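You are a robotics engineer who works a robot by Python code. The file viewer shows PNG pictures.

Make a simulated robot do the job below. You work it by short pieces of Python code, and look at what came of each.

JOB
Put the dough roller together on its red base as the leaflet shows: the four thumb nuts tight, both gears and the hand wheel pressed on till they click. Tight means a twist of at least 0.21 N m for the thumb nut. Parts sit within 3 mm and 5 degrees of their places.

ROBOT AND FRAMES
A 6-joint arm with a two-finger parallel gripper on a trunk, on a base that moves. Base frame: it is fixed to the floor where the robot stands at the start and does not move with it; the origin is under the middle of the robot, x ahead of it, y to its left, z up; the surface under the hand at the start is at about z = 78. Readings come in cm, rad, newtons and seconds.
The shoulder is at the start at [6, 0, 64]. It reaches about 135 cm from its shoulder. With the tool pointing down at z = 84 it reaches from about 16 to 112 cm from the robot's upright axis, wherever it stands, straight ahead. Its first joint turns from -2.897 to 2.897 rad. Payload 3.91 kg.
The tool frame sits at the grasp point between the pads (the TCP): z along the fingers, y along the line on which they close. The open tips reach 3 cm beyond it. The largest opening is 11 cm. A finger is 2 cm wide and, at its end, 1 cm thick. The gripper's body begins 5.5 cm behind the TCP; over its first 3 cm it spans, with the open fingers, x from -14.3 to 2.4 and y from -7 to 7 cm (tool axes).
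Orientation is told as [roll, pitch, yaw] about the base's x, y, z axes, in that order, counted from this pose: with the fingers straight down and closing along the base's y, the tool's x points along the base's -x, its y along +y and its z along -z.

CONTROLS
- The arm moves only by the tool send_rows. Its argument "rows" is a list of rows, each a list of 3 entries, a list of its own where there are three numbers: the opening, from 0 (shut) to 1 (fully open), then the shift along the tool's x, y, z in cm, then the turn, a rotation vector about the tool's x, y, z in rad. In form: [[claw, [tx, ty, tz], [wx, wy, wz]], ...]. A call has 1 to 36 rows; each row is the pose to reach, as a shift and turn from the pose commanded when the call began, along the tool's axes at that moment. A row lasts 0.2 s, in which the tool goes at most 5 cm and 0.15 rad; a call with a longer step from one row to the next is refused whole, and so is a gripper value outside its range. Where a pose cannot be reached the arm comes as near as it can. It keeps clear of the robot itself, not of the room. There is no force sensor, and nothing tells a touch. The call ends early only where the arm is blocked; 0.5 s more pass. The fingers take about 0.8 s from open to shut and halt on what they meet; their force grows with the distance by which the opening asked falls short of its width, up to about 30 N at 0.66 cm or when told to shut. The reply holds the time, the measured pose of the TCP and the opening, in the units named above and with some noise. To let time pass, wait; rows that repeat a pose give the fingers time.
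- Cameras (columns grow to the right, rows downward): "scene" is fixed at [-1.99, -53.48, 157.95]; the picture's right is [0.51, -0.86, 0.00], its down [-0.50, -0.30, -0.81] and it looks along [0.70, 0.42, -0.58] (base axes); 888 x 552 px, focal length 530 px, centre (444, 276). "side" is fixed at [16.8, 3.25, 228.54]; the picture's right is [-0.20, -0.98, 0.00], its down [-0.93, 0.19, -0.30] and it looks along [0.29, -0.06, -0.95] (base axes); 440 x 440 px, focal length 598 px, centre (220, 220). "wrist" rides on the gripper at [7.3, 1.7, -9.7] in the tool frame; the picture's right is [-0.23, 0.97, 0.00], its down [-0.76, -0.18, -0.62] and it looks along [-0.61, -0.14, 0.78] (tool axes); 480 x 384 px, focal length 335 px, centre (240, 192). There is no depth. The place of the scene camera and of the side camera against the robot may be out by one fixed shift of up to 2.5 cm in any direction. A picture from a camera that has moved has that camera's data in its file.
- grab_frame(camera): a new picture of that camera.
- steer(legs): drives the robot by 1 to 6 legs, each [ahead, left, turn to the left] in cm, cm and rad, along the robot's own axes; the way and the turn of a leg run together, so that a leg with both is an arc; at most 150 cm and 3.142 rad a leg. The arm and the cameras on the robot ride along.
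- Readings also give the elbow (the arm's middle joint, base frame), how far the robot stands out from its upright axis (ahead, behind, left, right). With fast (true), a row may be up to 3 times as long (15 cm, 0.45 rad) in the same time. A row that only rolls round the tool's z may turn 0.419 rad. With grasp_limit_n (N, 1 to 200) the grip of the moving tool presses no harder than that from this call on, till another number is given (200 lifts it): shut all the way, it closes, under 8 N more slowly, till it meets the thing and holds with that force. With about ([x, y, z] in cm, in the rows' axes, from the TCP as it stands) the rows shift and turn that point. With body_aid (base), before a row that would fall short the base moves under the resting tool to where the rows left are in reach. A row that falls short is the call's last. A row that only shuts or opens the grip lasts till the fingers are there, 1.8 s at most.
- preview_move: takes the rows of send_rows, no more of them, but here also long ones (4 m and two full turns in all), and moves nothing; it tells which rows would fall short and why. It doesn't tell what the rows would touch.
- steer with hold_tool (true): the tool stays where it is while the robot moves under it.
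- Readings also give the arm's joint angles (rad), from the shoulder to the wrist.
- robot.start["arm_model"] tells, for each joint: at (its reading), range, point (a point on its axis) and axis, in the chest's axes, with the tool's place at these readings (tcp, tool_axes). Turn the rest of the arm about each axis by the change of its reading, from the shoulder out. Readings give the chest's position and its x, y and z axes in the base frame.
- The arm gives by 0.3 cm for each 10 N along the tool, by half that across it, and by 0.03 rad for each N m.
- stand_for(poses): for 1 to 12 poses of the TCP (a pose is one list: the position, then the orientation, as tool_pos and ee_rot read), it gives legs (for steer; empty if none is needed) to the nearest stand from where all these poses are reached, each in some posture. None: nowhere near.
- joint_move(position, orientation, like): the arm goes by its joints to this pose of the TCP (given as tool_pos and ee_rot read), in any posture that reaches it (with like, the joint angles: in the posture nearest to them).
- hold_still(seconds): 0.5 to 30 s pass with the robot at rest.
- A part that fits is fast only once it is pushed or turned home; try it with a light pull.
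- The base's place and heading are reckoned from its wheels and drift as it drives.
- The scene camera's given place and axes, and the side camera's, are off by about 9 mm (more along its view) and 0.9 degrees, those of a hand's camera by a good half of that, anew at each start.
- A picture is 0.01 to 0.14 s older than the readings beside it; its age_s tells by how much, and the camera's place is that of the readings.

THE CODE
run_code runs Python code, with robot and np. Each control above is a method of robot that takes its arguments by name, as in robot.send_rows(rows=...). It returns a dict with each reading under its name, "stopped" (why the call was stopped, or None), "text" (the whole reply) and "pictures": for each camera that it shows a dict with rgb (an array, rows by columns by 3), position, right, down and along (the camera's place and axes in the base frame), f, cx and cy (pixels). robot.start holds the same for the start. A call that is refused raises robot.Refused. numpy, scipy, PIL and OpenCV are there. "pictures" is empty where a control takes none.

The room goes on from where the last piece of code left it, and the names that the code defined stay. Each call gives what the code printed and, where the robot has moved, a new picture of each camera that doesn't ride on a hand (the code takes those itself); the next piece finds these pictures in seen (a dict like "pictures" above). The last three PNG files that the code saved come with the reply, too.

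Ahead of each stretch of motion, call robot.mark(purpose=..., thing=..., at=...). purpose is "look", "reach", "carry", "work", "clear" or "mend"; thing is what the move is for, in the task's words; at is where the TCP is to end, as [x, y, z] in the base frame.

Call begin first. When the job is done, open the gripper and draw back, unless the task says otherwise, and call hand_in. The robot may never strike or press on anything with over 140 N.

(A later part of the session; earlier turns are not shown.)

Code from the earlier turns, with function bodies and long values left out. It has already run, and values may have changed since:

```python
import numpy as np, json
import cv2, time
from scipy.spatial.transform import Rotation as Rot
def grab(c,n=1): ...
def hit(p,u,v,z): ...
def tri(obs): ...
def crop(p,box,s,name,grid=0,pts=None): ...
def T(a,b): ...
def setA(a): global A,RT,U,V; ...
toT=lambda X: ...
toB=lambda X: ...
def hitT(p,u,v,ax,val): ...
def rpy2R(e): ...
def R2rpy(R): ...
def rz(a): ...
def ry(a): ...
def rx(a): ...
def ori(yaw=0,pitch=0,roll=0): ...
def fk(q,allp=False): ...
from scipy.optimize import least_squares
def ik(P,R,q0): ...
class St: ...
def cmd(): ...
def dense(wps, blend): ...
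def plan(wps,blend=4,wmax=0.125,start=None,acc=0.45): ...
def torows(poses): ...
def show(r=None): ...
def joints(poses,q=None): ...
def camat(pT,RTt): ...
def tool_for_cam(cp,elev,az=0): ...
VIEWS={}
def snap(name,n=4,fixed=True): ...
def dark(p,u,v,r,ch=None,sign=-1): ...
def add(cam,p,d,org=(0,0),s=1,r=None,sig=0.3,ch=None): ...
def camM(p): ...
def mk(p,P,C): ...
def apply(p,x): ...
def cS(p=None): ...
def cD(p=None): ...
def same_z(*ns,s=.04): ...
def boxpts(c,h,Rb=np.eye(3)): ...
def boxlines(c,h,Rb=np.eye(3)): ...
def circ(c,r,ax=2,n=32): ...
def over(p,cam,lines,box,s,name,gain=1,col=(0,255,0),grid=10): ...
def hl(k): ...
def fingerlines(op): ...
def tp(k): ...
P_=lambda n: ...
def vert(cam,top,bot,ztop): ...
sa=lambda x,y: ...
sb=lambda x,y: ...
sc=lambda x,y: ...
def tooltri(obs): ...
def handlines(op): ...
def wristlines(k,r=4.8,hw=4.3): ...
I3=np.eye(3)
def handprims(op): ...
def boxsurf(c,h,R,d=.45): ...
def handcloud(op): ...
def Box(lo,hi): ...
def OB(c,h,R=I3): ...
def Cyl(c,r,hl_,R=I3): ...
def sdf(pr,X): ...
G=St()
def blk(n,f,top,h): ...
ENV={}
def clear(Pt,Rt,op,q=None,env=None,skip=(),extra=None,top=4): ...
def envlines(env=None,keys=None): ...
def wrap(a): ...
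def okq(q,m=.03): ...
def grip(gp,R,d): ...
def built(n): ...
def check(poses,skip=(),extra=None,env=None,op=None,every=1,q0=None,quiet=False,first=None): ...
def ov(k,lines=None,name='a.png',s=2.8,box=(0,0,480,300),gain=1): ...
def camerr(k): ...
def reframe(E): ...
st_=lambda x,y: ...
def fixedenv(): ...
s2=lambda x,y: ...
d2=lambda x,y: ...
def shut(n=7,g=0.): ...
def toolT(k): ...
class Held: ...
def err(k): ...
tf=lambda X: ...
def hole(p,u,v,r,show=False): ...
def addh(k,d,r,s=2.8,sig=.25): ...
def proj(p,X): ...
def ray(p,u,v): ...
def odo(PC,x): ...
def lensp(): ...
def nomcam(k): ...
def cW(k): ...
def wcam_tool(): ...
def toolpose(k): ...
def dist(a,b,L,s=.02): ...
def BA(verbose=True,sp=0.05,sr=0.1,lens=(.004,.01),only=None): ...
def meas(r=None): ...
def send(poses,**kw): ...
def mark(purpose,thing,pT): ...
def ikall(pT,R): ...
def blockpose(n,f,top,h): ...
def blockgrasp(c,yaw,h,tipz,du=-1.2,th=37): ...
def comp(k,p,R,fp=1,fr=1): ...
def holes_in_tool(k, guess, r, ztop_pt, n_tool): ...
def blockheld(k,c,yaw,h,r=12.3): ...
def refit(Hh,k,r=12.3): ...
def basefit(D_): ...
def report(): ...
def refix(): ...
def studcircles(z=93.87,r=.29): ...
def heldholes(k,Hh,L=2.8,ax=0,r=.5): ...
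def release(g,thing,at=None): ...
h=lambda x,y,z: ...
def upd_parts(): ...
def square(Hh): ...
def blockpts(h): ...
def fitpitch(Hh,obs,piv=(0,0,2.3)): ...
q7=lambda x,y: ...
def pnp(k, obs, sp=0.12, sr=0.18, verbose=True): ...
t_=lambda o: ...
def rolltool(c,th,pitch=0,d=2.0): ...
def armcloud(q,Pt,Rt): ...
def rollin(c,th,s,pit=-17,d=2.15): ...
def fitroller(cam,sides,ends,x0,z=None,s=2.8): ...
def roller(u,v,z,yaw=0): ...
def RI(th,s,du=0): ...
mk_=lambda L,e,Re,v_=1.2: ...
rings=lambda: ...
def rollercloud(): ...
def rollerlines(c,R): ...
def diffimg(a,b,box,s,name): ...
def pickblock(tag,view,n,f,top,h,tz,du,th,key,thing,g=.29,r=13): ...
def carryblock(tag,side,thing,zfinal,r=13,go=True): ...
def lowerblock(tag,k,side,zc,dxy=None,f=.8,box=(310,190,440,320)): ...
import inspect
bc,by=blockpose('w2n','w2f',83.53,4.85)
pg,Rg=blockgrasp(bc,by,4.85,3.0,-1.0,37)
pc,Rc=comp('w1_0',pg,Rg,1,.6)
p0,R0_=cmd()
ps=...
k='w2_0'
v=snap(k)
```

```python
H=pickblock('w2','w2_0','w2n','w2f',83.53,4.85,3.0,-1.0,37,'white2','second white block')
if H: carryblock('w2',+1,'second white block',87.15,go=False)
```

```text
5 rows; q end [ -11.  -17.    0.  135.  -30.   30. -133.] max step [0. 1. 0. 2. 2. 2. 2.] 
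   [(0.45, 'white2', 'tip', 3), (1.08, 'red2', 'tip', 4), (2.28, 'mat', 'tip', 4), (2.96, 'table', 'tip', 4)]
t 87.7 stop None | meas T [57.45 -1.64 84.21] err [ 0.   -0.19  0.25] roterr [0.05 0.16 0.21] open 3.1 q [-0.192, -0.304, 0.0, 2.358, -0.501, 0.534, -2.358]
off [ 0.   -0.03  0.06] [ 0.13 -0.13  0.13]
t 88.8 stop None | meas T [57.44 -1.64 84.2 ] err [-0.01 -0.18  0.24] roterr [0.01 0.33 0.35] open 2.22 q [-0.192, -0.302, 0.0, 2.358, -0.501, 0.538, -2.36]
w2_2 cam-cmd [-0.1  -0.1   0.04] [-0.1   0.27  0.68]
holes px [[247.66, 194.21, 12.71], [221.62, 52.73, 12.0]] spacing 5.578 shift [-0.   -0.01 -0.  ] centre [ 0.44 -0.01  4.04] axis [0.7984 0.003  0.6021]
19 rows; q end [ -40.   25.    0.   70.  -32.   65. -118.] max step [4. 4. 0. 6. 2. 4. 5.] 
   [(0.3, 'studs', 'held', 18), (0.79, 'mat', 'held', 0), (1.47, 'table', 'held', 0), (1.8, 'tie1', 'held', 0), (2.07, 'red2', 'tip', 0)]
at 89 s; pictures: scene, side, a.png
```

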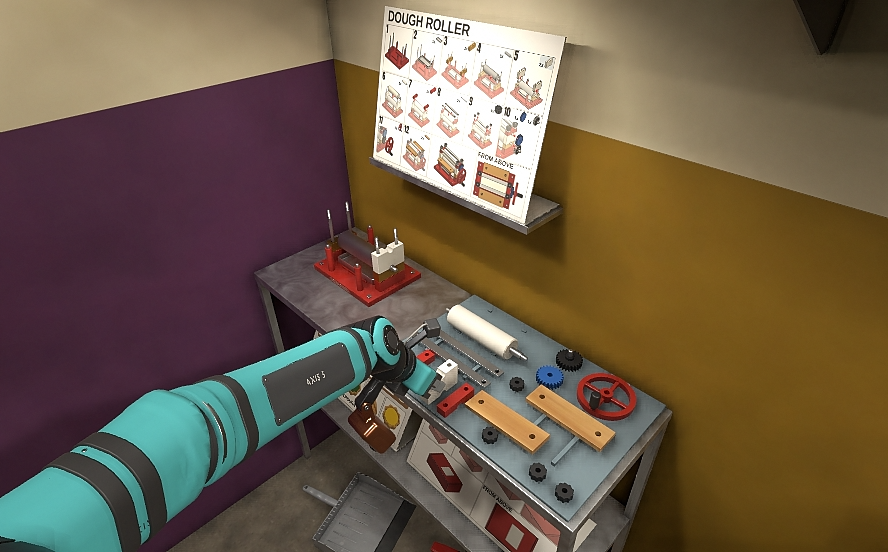

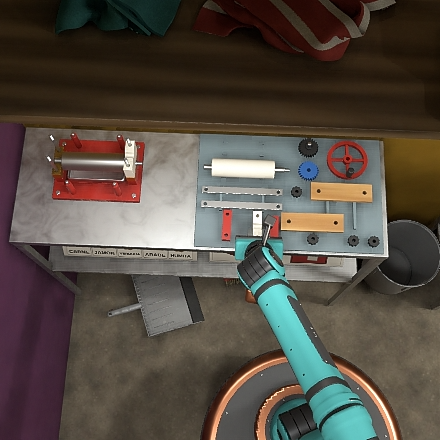

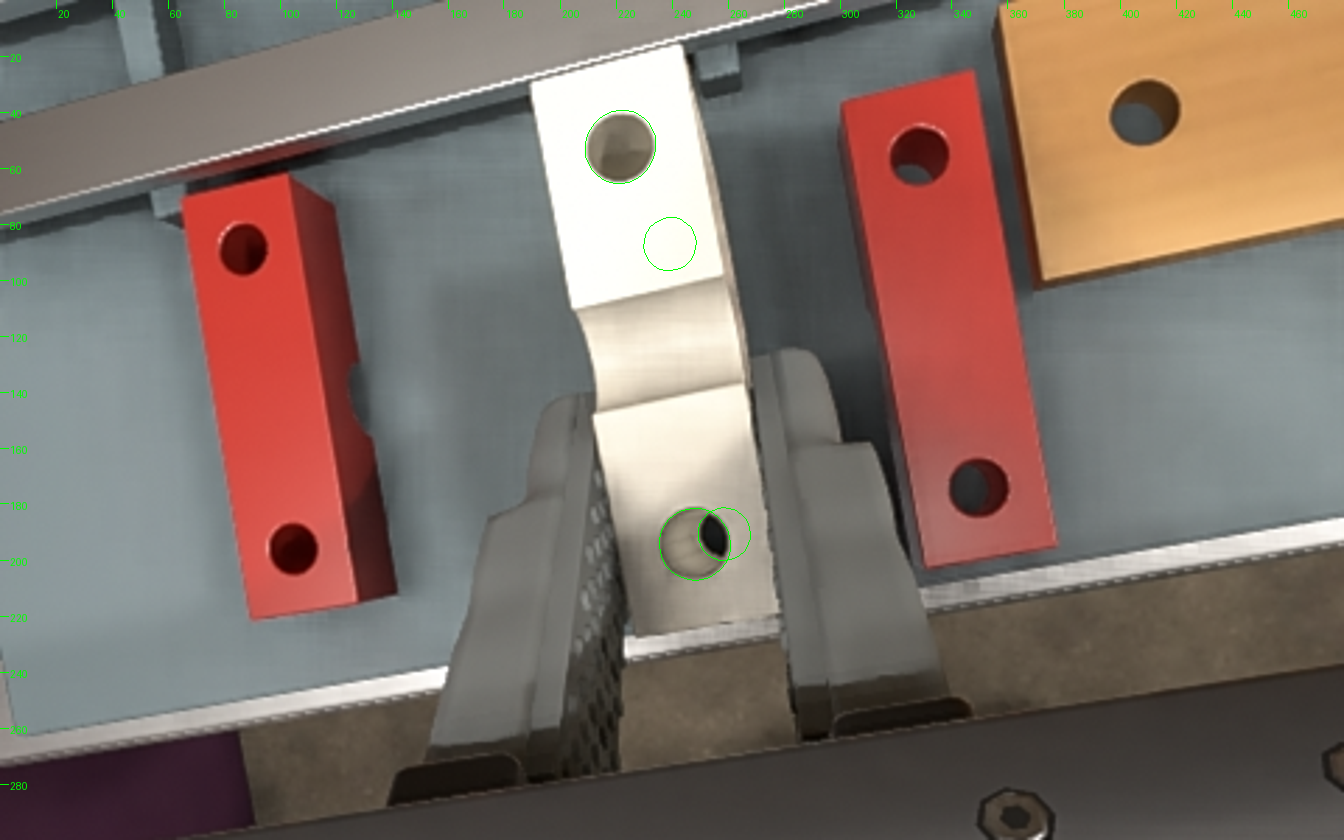

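```python
carryblock('w2',+1,'second white block',87.15)
```

```text
19 rows; q end [ -40.   25.    0.   70.  -32.   65. -118.] max step [4. 4. 0. 6. 2. 4. 5.] 
   [(0.3, 'studs', 'held', 18), (0.79, 'mat', 'held', 0), (1.47, 'table', 'held', 0), (1.8, 'tie1', 'held', 0), (2.07, 'red2', 'tip', 0)]
t 93.8 stop None | meas T [73.26 50.1  99.69] err [-0.15 -0.19  0.05] roterr [-0.15  0.07 -0.06] open 2.21 q [-0.703, 0.417, 0.0, 1.237, -0.564, 1.129, -2.056]
w2_3 cam-cmd [-0.42  0.11 -0.13] [-0.09 -0.02  0.22]
[ 0.18  0.08 96.55] [ 0.11 -0.02  0.  ]
at 94 s; pictures: scene, side, a.png, b.png
```

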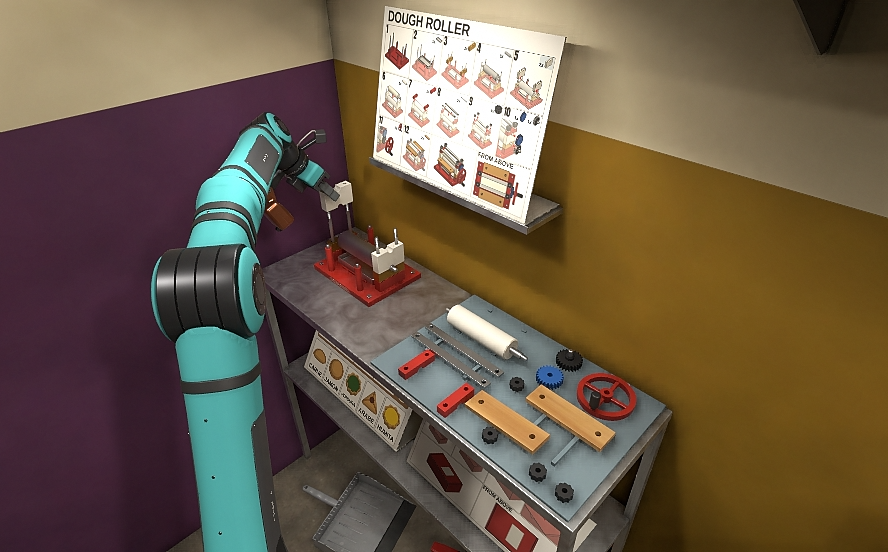

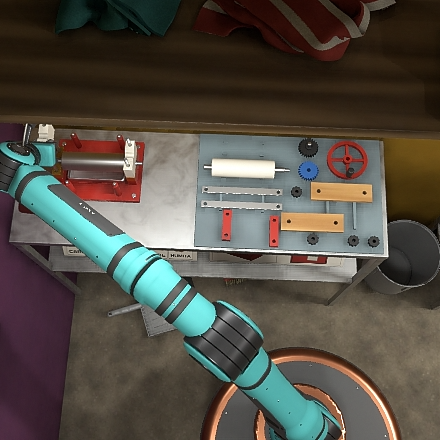

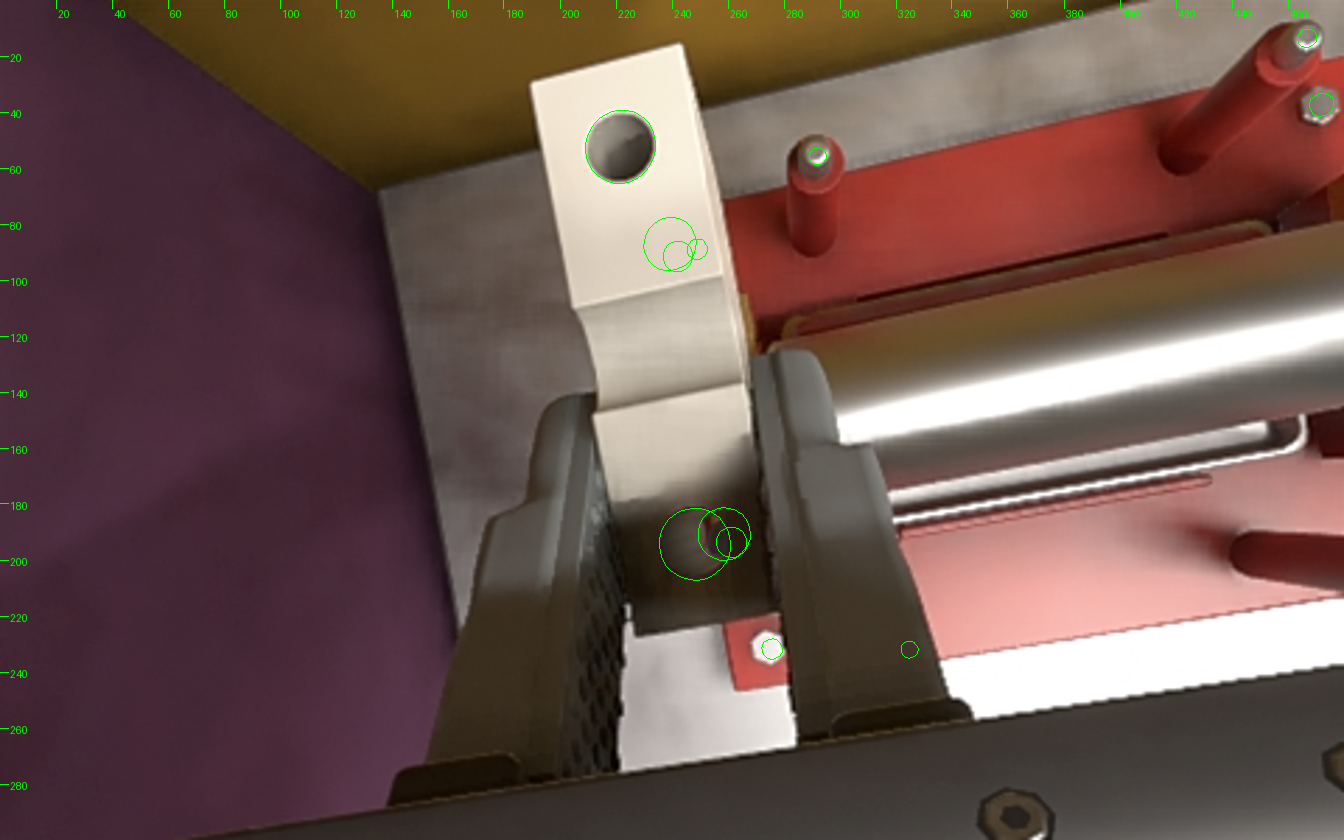

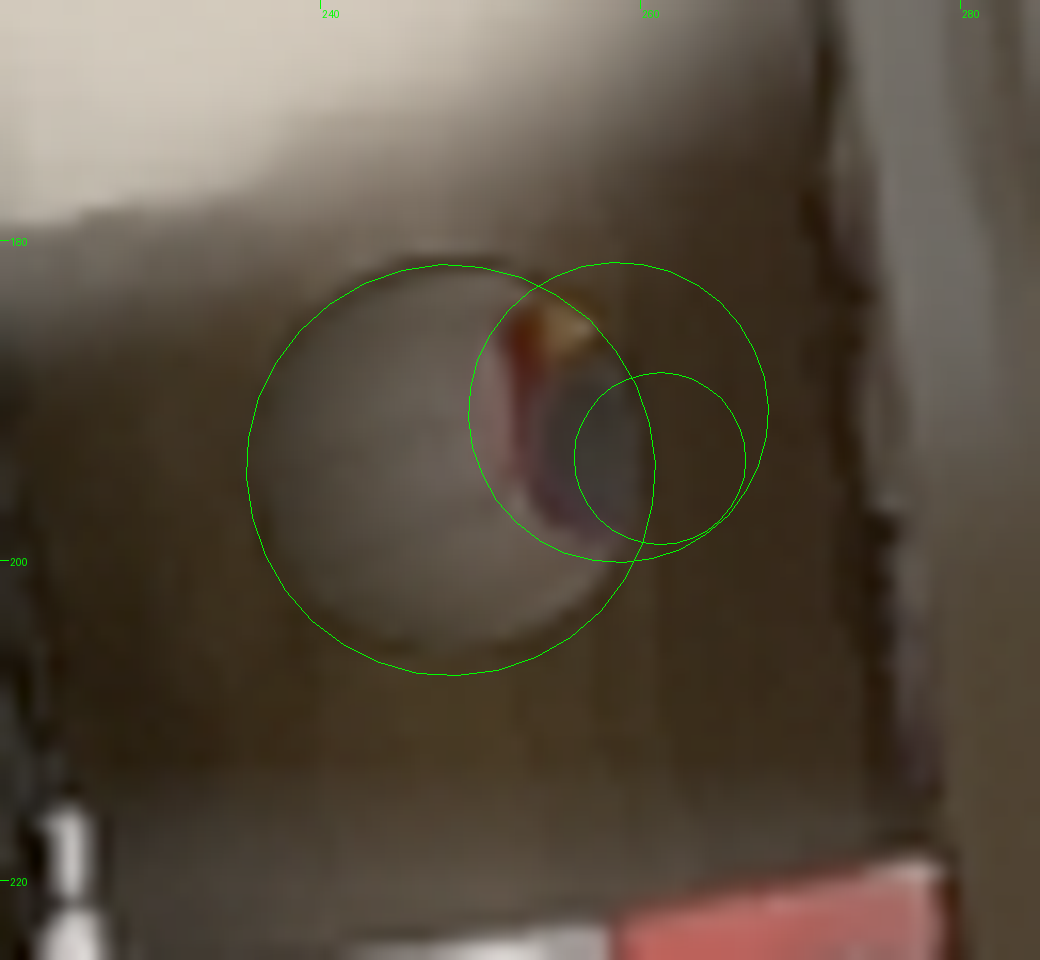

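```python
lowerblock('w2','w2_3',+1,87.1,f=.75,box=(290,160,420,290))
```

```text
8 rows; q end [ -40.   25.    0.   79.  -35.   57. -112.] max step [0. 1. 0. 2. 1. 2. 1.] 
   [(0.33, 'steelB', 'tip', 7), (0.6, 'studs', 'fing', 6), (2.48, 'brassL', 'tip', 7)]
t 95.9 stop None | meas T [72.92 50.01 90.41] err [-0.35 -0.21  0.22] roterr [-0.11  0.01 -0.08] open 2.21 q [-0.705, 0.426, 0.0, 1.391, -0.618, 0.991, -1.948]
w2_5 cam-cmd [-0.45  0.13  0.11] [-0.02 -0.09  0.29]
[75.61 50.37 87.34] [ 0.18 -0.09  0.07]
at 96 s; pictures: scene, side, a.png, b.png
```

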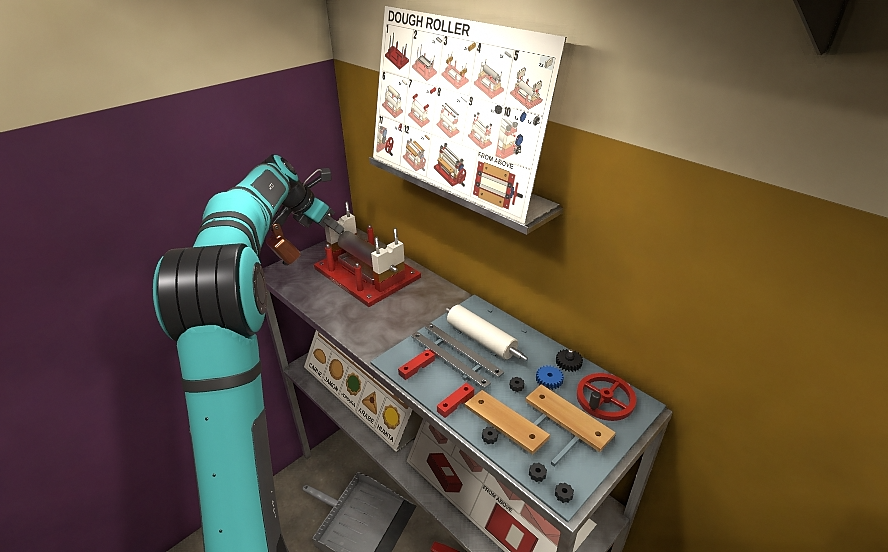

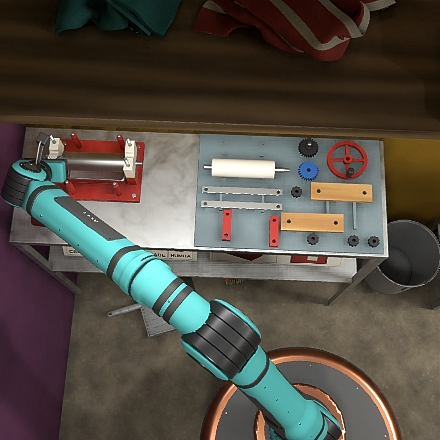

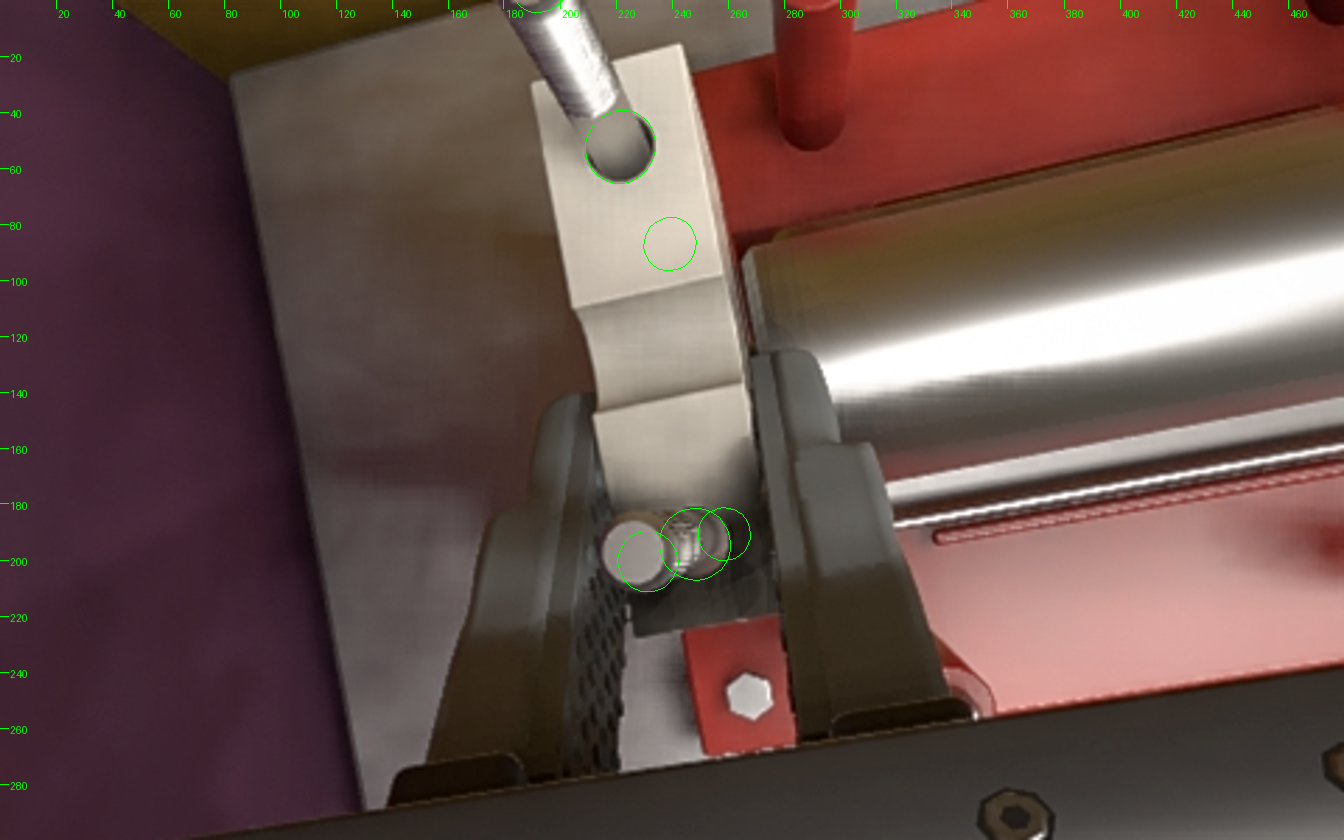

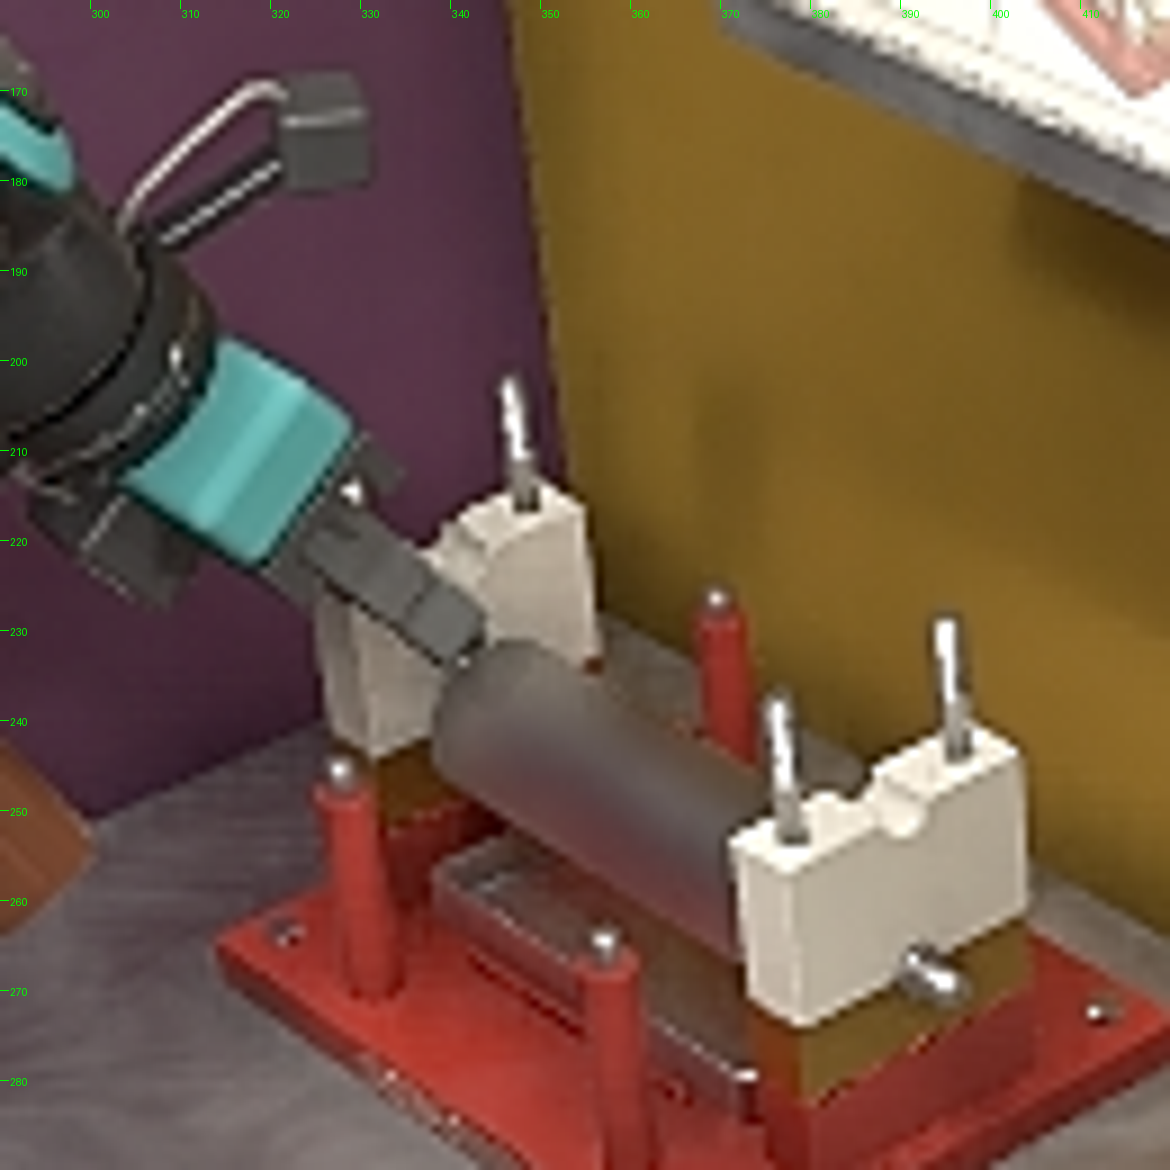

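```python
ENV['whiteL']=[OB((G.cu,G.cv+9.5,87.15),(4,1.09,2.43))]
for k in ['s_0','s_1','s_2','s_3','s_4','s_5','s_6']:
    P,R=VIEWS[k]['cmd'];R=RT.T@R;print(k,toT(P).round(2),R[:,2].round(2),R[:,1].round(2),np.degrees(VIEWS[k]['r']['joint angles']).round(),VIEWS[k]['r'].get('opening'),err(k)[0].round(2),np.degrees(Rot.from_matrix(err(k)[1]).as_rotvec()).round(2))
print(VIEWS['s_6']['r'].keys())
cw=np.array([76.72,2.38,81.3])
RC=rollercloud()
for pit in(-25,-17,-10):
  for th in(0,8,14,20):
    p,R=rolltool(cw,th,pit,2.4);q=ikall(p,R)[0]
    p2,R2=rolltool((G.cu,G.cv,89.7),0,pit,2.4);q2=ikall(p2,R2)[0]
    p3,R3=rolltool((G.cu,G.cv,96.5),0,pit,2.4);q3=ikall(p3,R3)[0]
    print(pit,th,np.degrees(q).round(),clear(p,R,6.0,q,skip=('wroll',),top=3), (clear(p2,R2,5.6,q2,top=3),clear(p3,R3,4.8,q3,top=2)) if th==0 else '')
```

```text
s_0 [74.22  3.05 95.73] [ 0.48 -0.42 -0.77] [-0.85  0.   -0.53] [-15.   2.   0. 105. -41.  64. -39.] 5.24 [-0.17  0.04  0.2 ] [0.09 0.23 0.47]
s_1 [81.77  3.32 85.99] [ 0.35 -0.43 -0.84] [-0.92  0.   -0.39] [-11.  13.   0. 101. -37.  63. -44.] 5.24 [-0.3   0.01 -0.03] [-0.13  0.09  0.28]
s_2 [82.96  3.29 83.36] [ 0.21 -0.42 -0.88] [-0.97  0.01 -0.24] [-10.  17.   0.  97. -31.  68. -52.] 5.16 [-0.15  0.19  0.13] [-0.17  0.33  0.23]
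s_3 [82.96  3.29 83.36] [ 0.21 -0.42 -0.88] [-0.97  0.01 -0.24] [-10.  16.   0.  97. -30.  68. -52.] 4.77 [-0.25  0.02  0.04] [0.09 0.36 0.23]
s_4 [76.03 41.74 90.4 ] [ 0.   -0.42 -0.91] [-1.  0. -0.] [-33.  35.   0.  60. -17. 103. -45.] 4.72 [-0.39  0.14  0.07] [-0.07  0.34  0.5 ]
s_5 [76.01 41.65 86.7 ] [ 0.   -0.42 -0.91] [-1.  0. -0.] [-33.  35.   0.  63. -17.  99. -44.] 4.72 [-0.5   0.06  0.56] [-0.12  0.3   0.47]
s_6 [76.01 41.65 86.7 ] [ 0.   -0.42 -0.91] [-1.  0. -0.] [-33.  35.   0.  63. -17.  99. -44.] 5.73 [-0.41  0.06  0.28] [-0.18  0.47  0.38]
dict_keys(['stopped', 'text', 'clock', 'tool_pos', 'ee_rot', 'opening', 'joint angles', 'elbow', "joints allow a turn about the tool's z of", 'robot x, y, heading', 'stands out', 'chest position', 'chest axes'])
-25 0 [-11.  15.   0.  99. -23.  78. -59.] [(0.82, 'tie2', 'tip'), (1.57, 'shelf', 'wrist'), (1.65, 'mat', 'tip')] ([(2.39, 'studs', 'aux'), (2.43, 'steelB', 'tip'), (2.76, 'whiteL', 'copper')], [(2.19, 'shelf', 'cam'), (2.9, 'leaflet', 'cam')])
-25 8 [-12.  13.   0. 102. -28.  71. -53.] [(0.92, 'tie2', 'tip'), (1.11, 'mat', 'tip'), (1.79, 'table', 'tip')] 
-25 14 [-12.  11.   0. 105. -31.  66. -48.] [(0.71, 'mat', 'tip'), (0.93, 'tie2', 'tip'), (1.39, 'table', 'tip')] 
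-25 20 [-13.  10.   0. 107. -36.  62. -42.] [(0.34, 'mat', 'tip'), (0.88, 'tie2', 'tip'), (1.02, 'table', 'tip')] 
-17 0 [ -9.  14.   0.  99. -16.  74. -63.] [(0.65, 'shelf', 'wrist'), (0.84, 'tie2', 'tip'), (1.75, 'mat', 'tip')] ([(2.51, 'steelB', 'tip'), (2.53, 'studs', 'copper'), (2.95, 'shelf', 'cam')], [(1.87, 'shelf', 'cam'), (2.49, 'leaflet', 'cam')])
-17 8 [ -9.  11.   0. 103. -21.  66. -58.] [(0.92, 'tie2', 'tip'), (1.21, 'mat', 'tip'), (1.33, 'shelf', 'wrist')] 
-17 14 [-10.  10.   0. 106. -24.  61. -54.] [(0.81, 'mat', 'tip'), (0.93, 'tie2', 'tip'), (1.49, 'table', 'tip')] 
-17 20 [-11.   8.   0. 108. -29.  56. -48.] [(0.44, 'mat', 'tip'), (0.89, 'tie2', 'tip'), (1.12, 'table', 'tip')] 
-10 0 [ -6.  13.   0. 100. -10.  71. -67.] [(0.28, 'shelf', 'wrist'), (0.87, 'tie2', 'tip'), (1.86, 'mat', 'tip')] ([(2.22, 'shelf', 'wrist'), (2.36, 'studs', 'copper'), (2.59, 'steelB', 'tip')], [(1.75, 'shelf', 'cam'), (2.28, 'leaflet', 'cam')])
-10 8 [ -7.  10.   0. 104. -14.  63. -63.] [(0.92, 'tie2', 'tip'), (0.95, 'shelf', 'wrist'), (1.31, 'mat', 'tip')] 
-10 14 [ -8.   8.   0. 107. -17.  57. -59.] [(0.91, 'mat', 'tip'), (0.93, 'tie2', 'tip'), (1.59, 'table', 'tip')] 
-10 20 [ -9.   7.   0. 109. -22.  51. -55.] [(0.53, 'mat', 'tip'), (0.89, 'tie2', 'tip'), (1.21, 'table', 'tip')]
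at 96 s; pictures: none, as the robot has not moved
```

```python
pg,Rg=rolltool(cw,8,-25,2.4)
pe,Re_=rollin(cw,22,11,-25,2.4);print(pg.round(2),pe.round(2))
p0,R0_=cmd()
ps=plan([dict(p=p0-7.5*R0_[:,2],v=3),dict(p=(63,38,98.5)),dict(p=(66,12,97),R=Re_,g=.55),dict(p=pe,v=2.5)],blend=[3,9,6],start=(p0,R0_,.28))
q=check(ps,first=(p0,R0_,.28))
ps2=plan([dict(p=rollin(cw,12,3.5,-25,2.4)[0],R=rollin(cw,12,3.5,-25,2.4)[1]),dict(p=pg,R=Rg,v=1.5)],blend=2,start=(pe,Re_,.55));check(ps2,q0=q,first=(pe,Re_,.55))
```

```text
[76.42  3.39 83.45] [71.78  3.39 93.52]
23 rows; q end [-15.   3.   0. 105. -35.  69. -45.] max step [3. 4. 0. 5. 1. 2. 7.] 
   [(0.36, 'whiteL', 'tip', 0), (0.87, 'studs', 'tip', 2), (1.21, 'steelB', 'tip', 0), (3.23, 'brassL', 'tip', 0)]
6 rows; q end [-12.  13.   0. 102. -28.  71. -53.] max step [1. 3. 0. 1. 2. 1. 3.] 
   [(0.61, 'wroll', 'tip', 4), (0.84, 'tie2', 'tip', 4), (1.1, 'mat', 'tip', 5), (1.23, 'shelf', 'wrist', 3), (1.78, 'table', 'tip', 5), (2.79, 'leaflet', 'wrist', 3)]
at 96 s; pictures: none, as the robot has not moved
```

```python
pg,Rg=rolltool(cw,10,-25,2.4)
pe,Re_=rollin(cw,23,10.5,-25,2.4)
ps=plan([dict(p=p0-7.5*R0_[:,2],v=3),dict(p=(63,38,98.5)),dict(p=(66,12,97),R=Re_,g=.55),dict(p=pe,v=2.5)],blend=[3,9,6],start=(p0,R0_,.28))
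q=check(ps,first=(p0,R0_,.28))
release(.28,'second white block',p0-7.5*R0_[:,2])
mark('reach','white roller',pg);send(ps)
k='wr_0';v=snap(k);camerr(k)
ov(k,rollerlines(cw,rz(-.4))+[toB(circ(P_(n),.5)) for n in('t1l','t1r','t2l','t2r')],'a.png',box=(0,0,480,320))
crop(v['s']['rgb'],(310,180,440,310),9,'b.png',10)
```

```text
23 rows; q end [-15.   3.   0. 106. -36.  68. -44.] max step [3. 4. 0. 5. 1. 2. 7.] 
   [(0.36, 'whiteL', 'tip', 0), (0.86, 'studs', 'tip', 2), (1.22, 'steelB', 'tip', 0), (3.23, 'brassL', 'tip', 0)]
t 96.4 stop None | meas T [72.95 50.18 90.25] err [-0.33 -0.04  0.06] roterr [-0.2   0.12 -0.04] open 3.07 q [-0.705, 0.426, 0.0, 1.395, -0.618, 0.991, -1.948]
t 102.0 stop None | meas T [71.57  3.23 93.2 ] err [-0.2  -0.16  0.23] roterr [-0.08  0.34 -0.1 ] open 6.01 q [-0.267, 0.04, 0.0, 1.845, -0.618, 1.196, -0.775]
wr_0 cam-cmd [-0.28 -0.04  0.05] [-0.12  0.26  0.34]
at 102 s; pictures: scene, side, a.png, b.png
```

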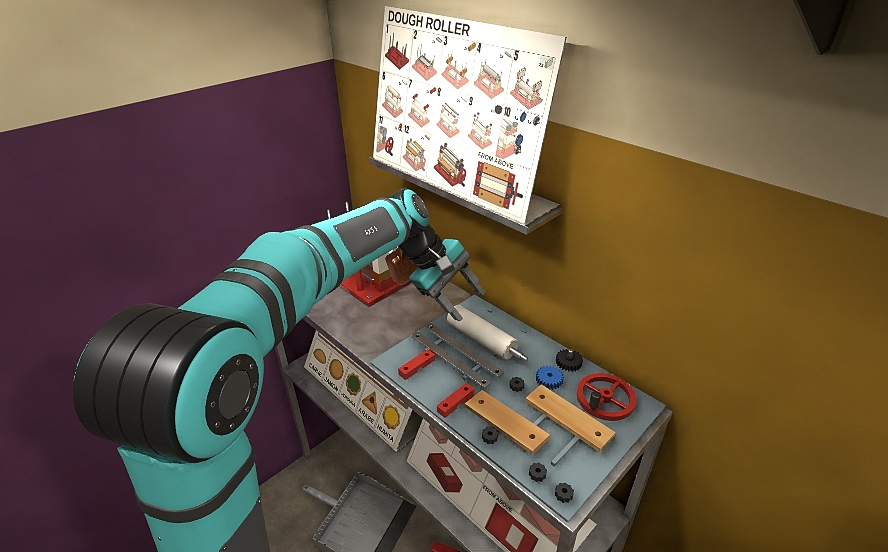

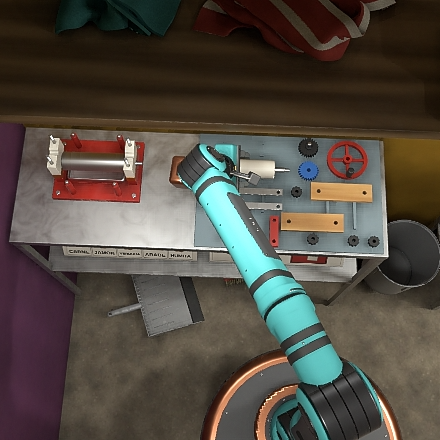

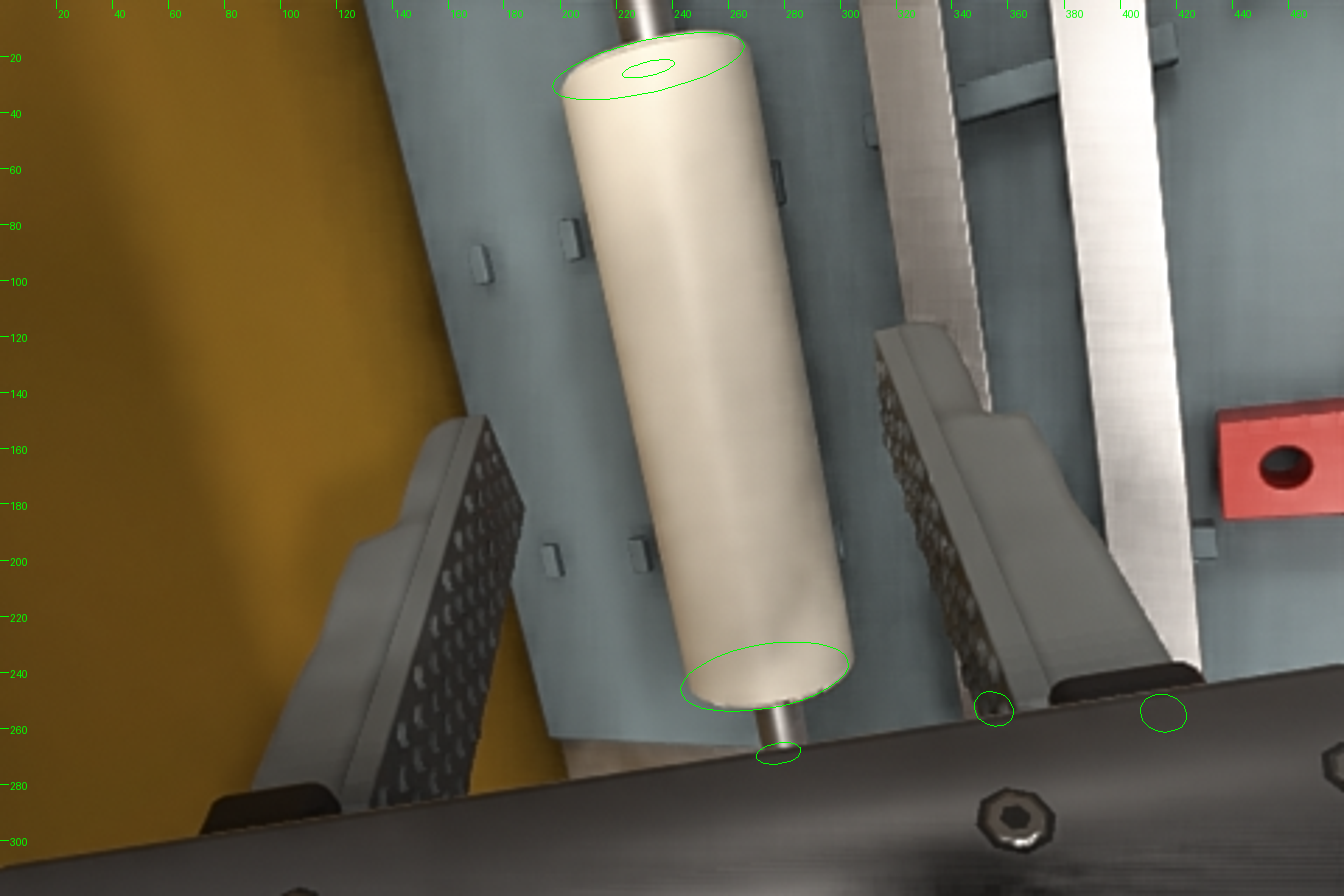

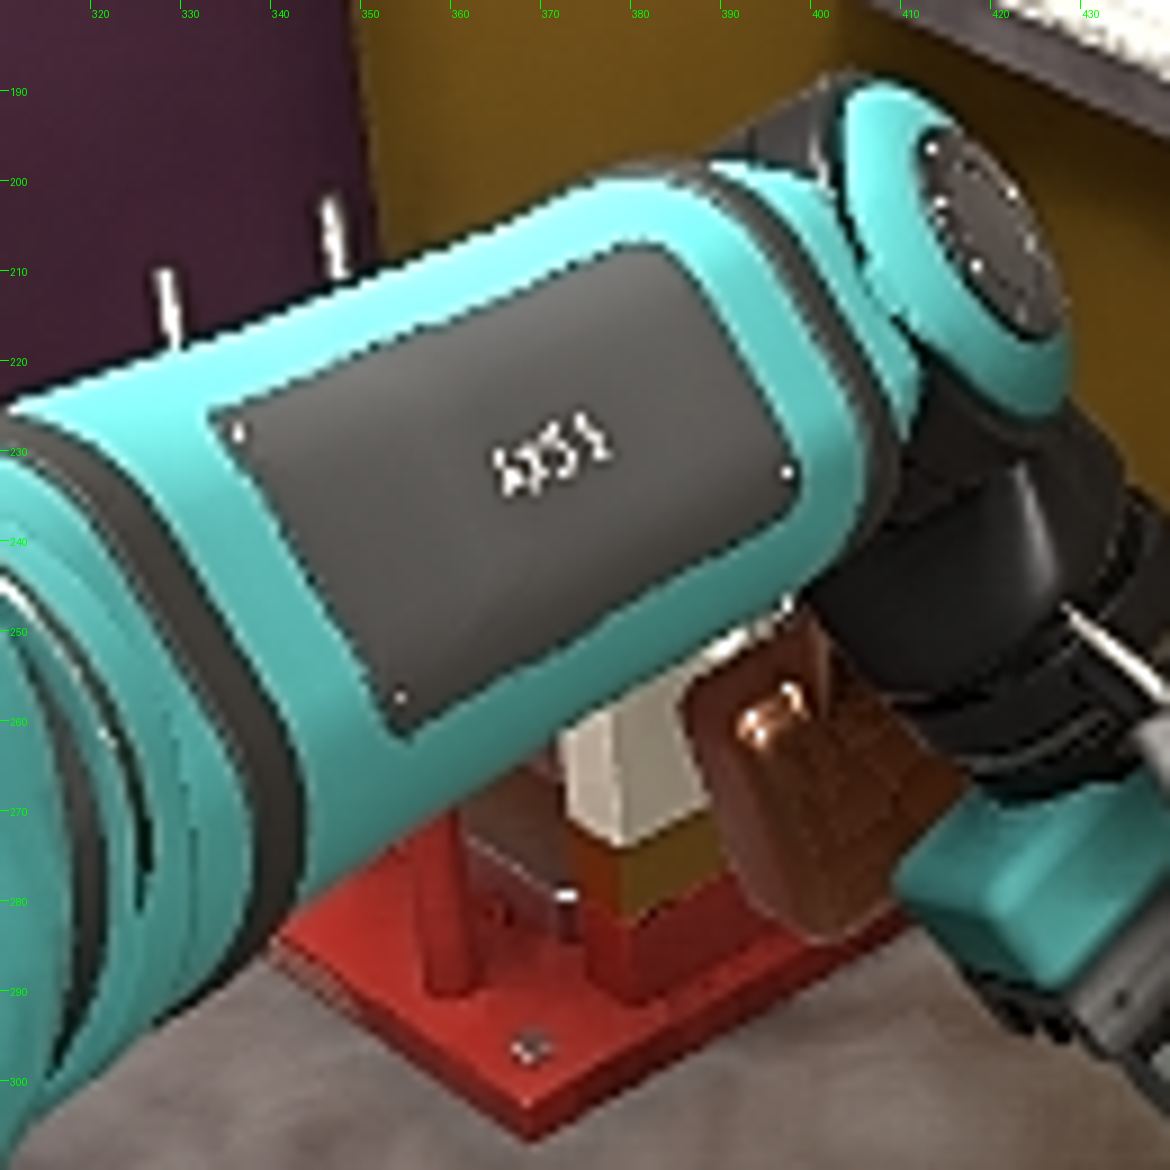

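```python
def edgept(im,p,d,L=5,ch=None):
    # sub-pixel strongest edge along the direction d through p (px)
    d=np.array(d,float);d/=np.linalg.norm(d);t=np.linspace(-L,L,int(L*20)+1);n=np.array([-d[1],d[0]]);acc=0
    for o in(-1,0,1):
        X=p[0]+t*d[0]+o*n[0]-.5;Y=p[1]+t*d[1]+o*n[1]-.5
        acc=acc+cv2.remap(im.astype(np.float32),X[None].astype(np.float32),Y[None].astype(np.float32),cv2.INTER_CUBIC)[0]
    if ch is not None: acc=(acc@np.array(ch,float))[:,None]
    g=np.linalg.norm(np.gradient(cv2.GaussianBlur(acc,(1,0),0,sigmaY=3) .reshape(len(t),-1),axis=0),axis=1);i=g.argmax()
    m=(g>g[i]*.6)&(np.abs(t-t[i])<1.5);return np.array(p)+d*(t[m]*g[m]).sum()/g[m].sum()
im=VIEWS['wr_0']['w']['rgb']
sides=[]
for a,b in(((563,100),(688,690)),((748,50),(853,660))):
    for t in np.linspace(.08,.92,8):
        p=(np.array(a)*(1-t)+np.array(b)*t)/2.8;sides.append(edgept(im,p,(1,-.2),4,ch=(1,0,-1))*2.8)
ends=[(*edgept(im,np.array(p)/2.8,(.2,1),4)*2.8,s) for p,s in(((605,53),-1),((700,33),-1),((735,708),1),((820,695),1))]
print(np.round(ends,1))
x=fitroller(cW('wr_0'),sides,ends,[76.7,2.38,2.39,8.03,-.4],z=81.3)
x=fitroller(cW('wr_0'),sides,ends,[76.7,2.38,2.39,8.03,-.4,81.3])
```

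```text
[[604.9  52.3  -1. ]
 [699.5  30.7  -1. ]
 [734.8 707.    1. ]
 [819.3 691.5   1. ]]
[76.54  2.32  2.36  7.97 -0.02] [-0.01  0.01 -0.    0.    0.    0.    0.01 -0.    0.   -0.01 -0.    0.01 -0.01  0.01 -0.    0.    0.01 -0.01 -0.    0.  ]
[ 65.41   0.55   0.     0.    -0.02 103.51] [-0.  0. -0. -0.  0.  0.  0. -0.  0. -0. -0.  0. -0.  0. -0.  0.  0. -0.  0.  0.]
at 102 s; pictures: none, as the robot has not moved
```

```python
x=fitroller(cW('wr_0'),sides,ends,[76.7,2.38,2.39,8.03,-.4],z=81.13)
cw=np.array([x[0],x[1],81.13]);ENV['wroll']=roller(*cw,0)
pg,Rg=rolltool(cw,10,-25,2.35);pc,Rc=comp('wr_0',pg,Rg,1,.7);pm,Rm=comp('wr_0',*rollin(cw,15,3.5,-25,2.35),1,.7)
ps=plan([dict(p=pm,R=Rm),dict(p=pc,R=Rc,v=1.5)],blend=2);check(ps)
send(ps)
k='wr_1';v=snap(k);camerr(k);print((toolT(k)[0]-pg).round(2),(meas()[0]-pg).round(2))
ov(k,rollerlines(cw,I3),'a.png',box=(0,0,480,320))
```

```text
[76.62  2.34  2.37  8.03 -0.02] [-0.01  0.01 -0.    0.    0.    0.    0.01 -0.    0.   -0.01 -0.    0.01 -0.01  0.01 -0.    0.    0.01 -0.01 -0.    0.  ]
6 rows; q end [-12.  13.   0. 103. -29.  69. -51.] max step [1. 3. 0. 1. 2. 0. 2.] 
   [(0.38, 'wroll', 'tip', 5), (0.69, 'mat', 'tip', 5), (0.97, 'tie2', 'tip', 4), (1.37, 'table', 'tip', 5), (2.2, 'shelf', 'wrist', 3), (3.83, 'leaflet', 'wrist', 3)]
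t 103.8 stop None | meas T [76.35  3.24 83.25] err [-0.18 -0.14  0.07] roterr [-0.19  0.09  0.29] open 6.01 q [-0.206, 0.209, 0.0, 1.801, -0.504, 1.211, -0.901]
wr_1 cam-cmd [-0.25  0.07  0.12] [-0.18  0.12  0.57]
[0.03 0.11 0.07] [ 0.1  -0.09  0.02]
at 104 s; pictures: scene, side, a.png
```

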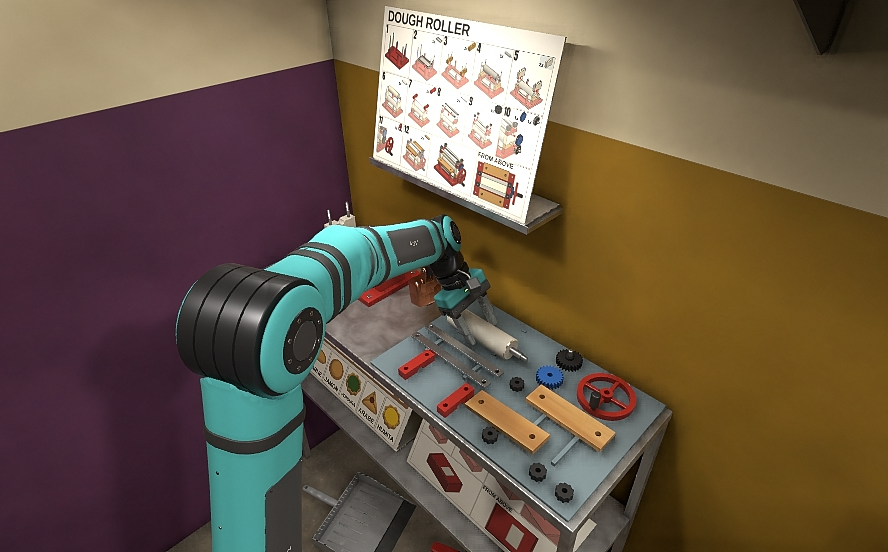

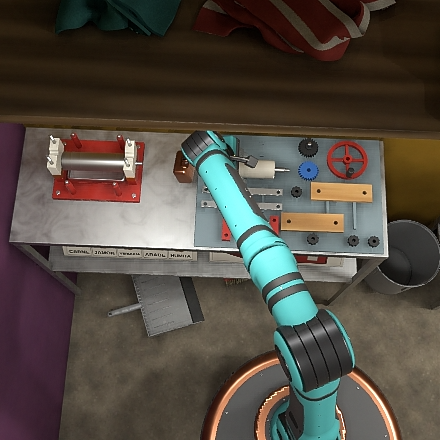

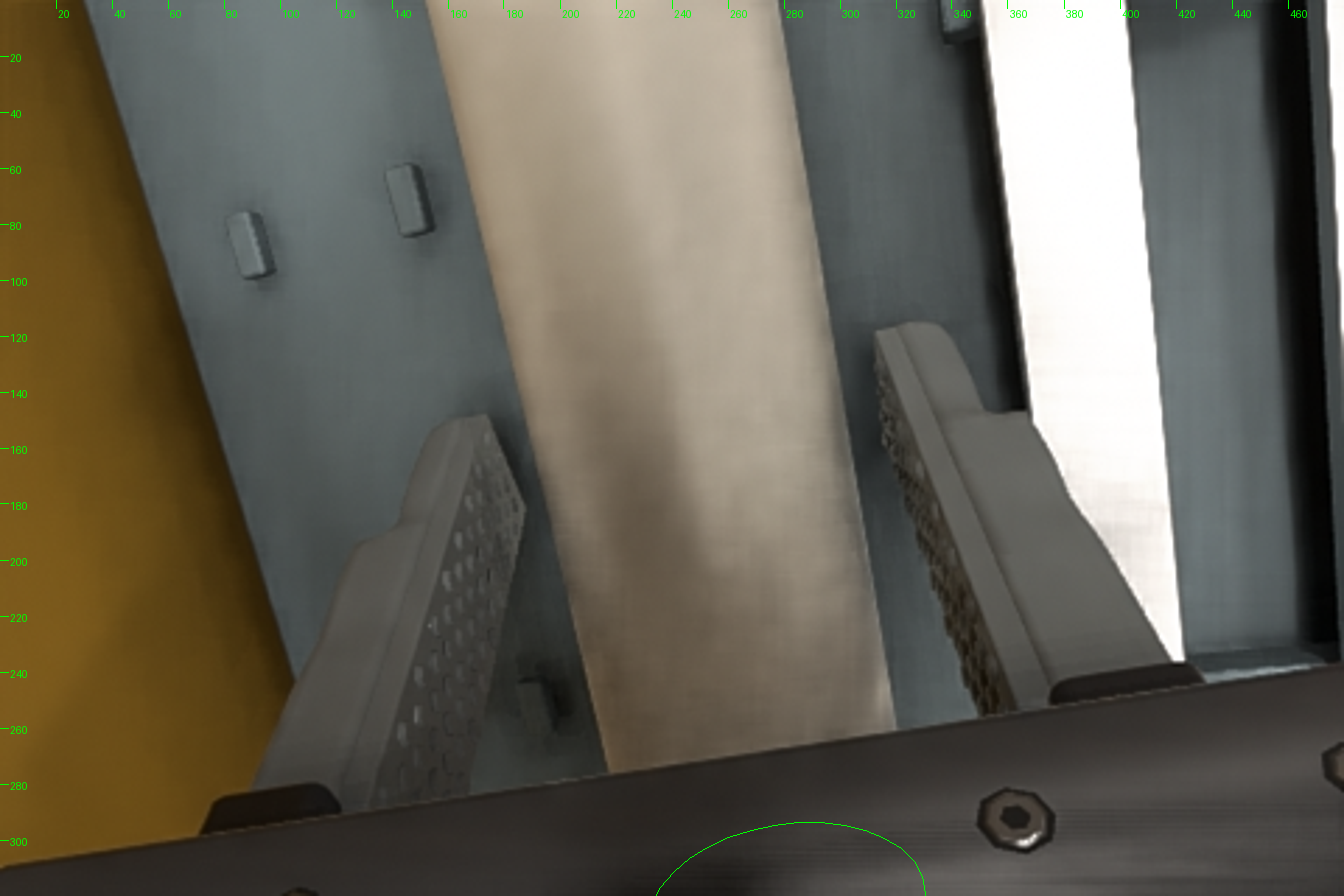

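```python
shut(7.5);k='wr_2';v=snap(k);camerr(k)
im=v['w']['rgb'];sides=[]
for a,b in(((432,5),(608,765)),((779,5),(895,720))):
    for t in np.r_[np.linspace(.03,.38,5),np.linspace(.75,.95,2) if a[0]<500 else []]:
        p=(np.array(a)*(1-t)+np.array(b)*t)/2.8;sides.append(edgept(im,p,(1,-.2),5,ch=(1,0,-1))*2.8)
def fitaxis(k,sides,r=2.39,c0=cw):
    cam=cW(k)
    def f(x):
        c=np.array([x[0],c0[1],x[1]]);ax=rz(x[2])@rx(x[3])@[0,1,0];o_=[]
        for a,b in sides:
            o,d=ray(cam,a/2.8,b/2.8);o=toT(o);d=toT(d);n=np.cross(d,ax);o_.append((abs((o-c)@n)/np.linalg.norm(n)-r)/.01)
        return np.r_[o_,x[3]/.5]
    s=least_squares(f,[c0[0],c0[2],0,0]);print(s.x.round(2),(s.fun*.01).round(2));return s.x
xa=fitaxis(k,sides,2.37)
Pa=(toolT('wr_1')[0]+toolT('wr_2')[0])/2;Ra=toolT(k)[1]
H=Held((Pa,Ra),cw,I3,rollercloud());print(H.c,H.R[:,1])
over(v['w'],cW(k),rollerlines(cw,I3),(0,0,480,320),2.8,'a.png',1,grid=20)
```

```text
t 105.1 stop None | meas T [76.36  3.23 83.25] err [-0.17 -0.14  0.07] roterr [-0.29  0.26  0.33] open 4.77 q [-0.206, 0.211, 0.0, 1.799, -0.504, 1.215, -0.901]
wr_2 cam-cmd [-0.09  0.14  0.22] [-0.27  0.32  0.47]
[76.83 81.21 -0.29  0.02] [ 0.    0.    0.   -0.    0.   -0.01  0.01 -0.   -0.    0.    0.   -0.    0.  ]
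[0.0812242  0.12852085 2.50597197] [-0.90520286 -0.00462077 -0.42495462]
at 105 s; pictures: scene, side, a.png
```

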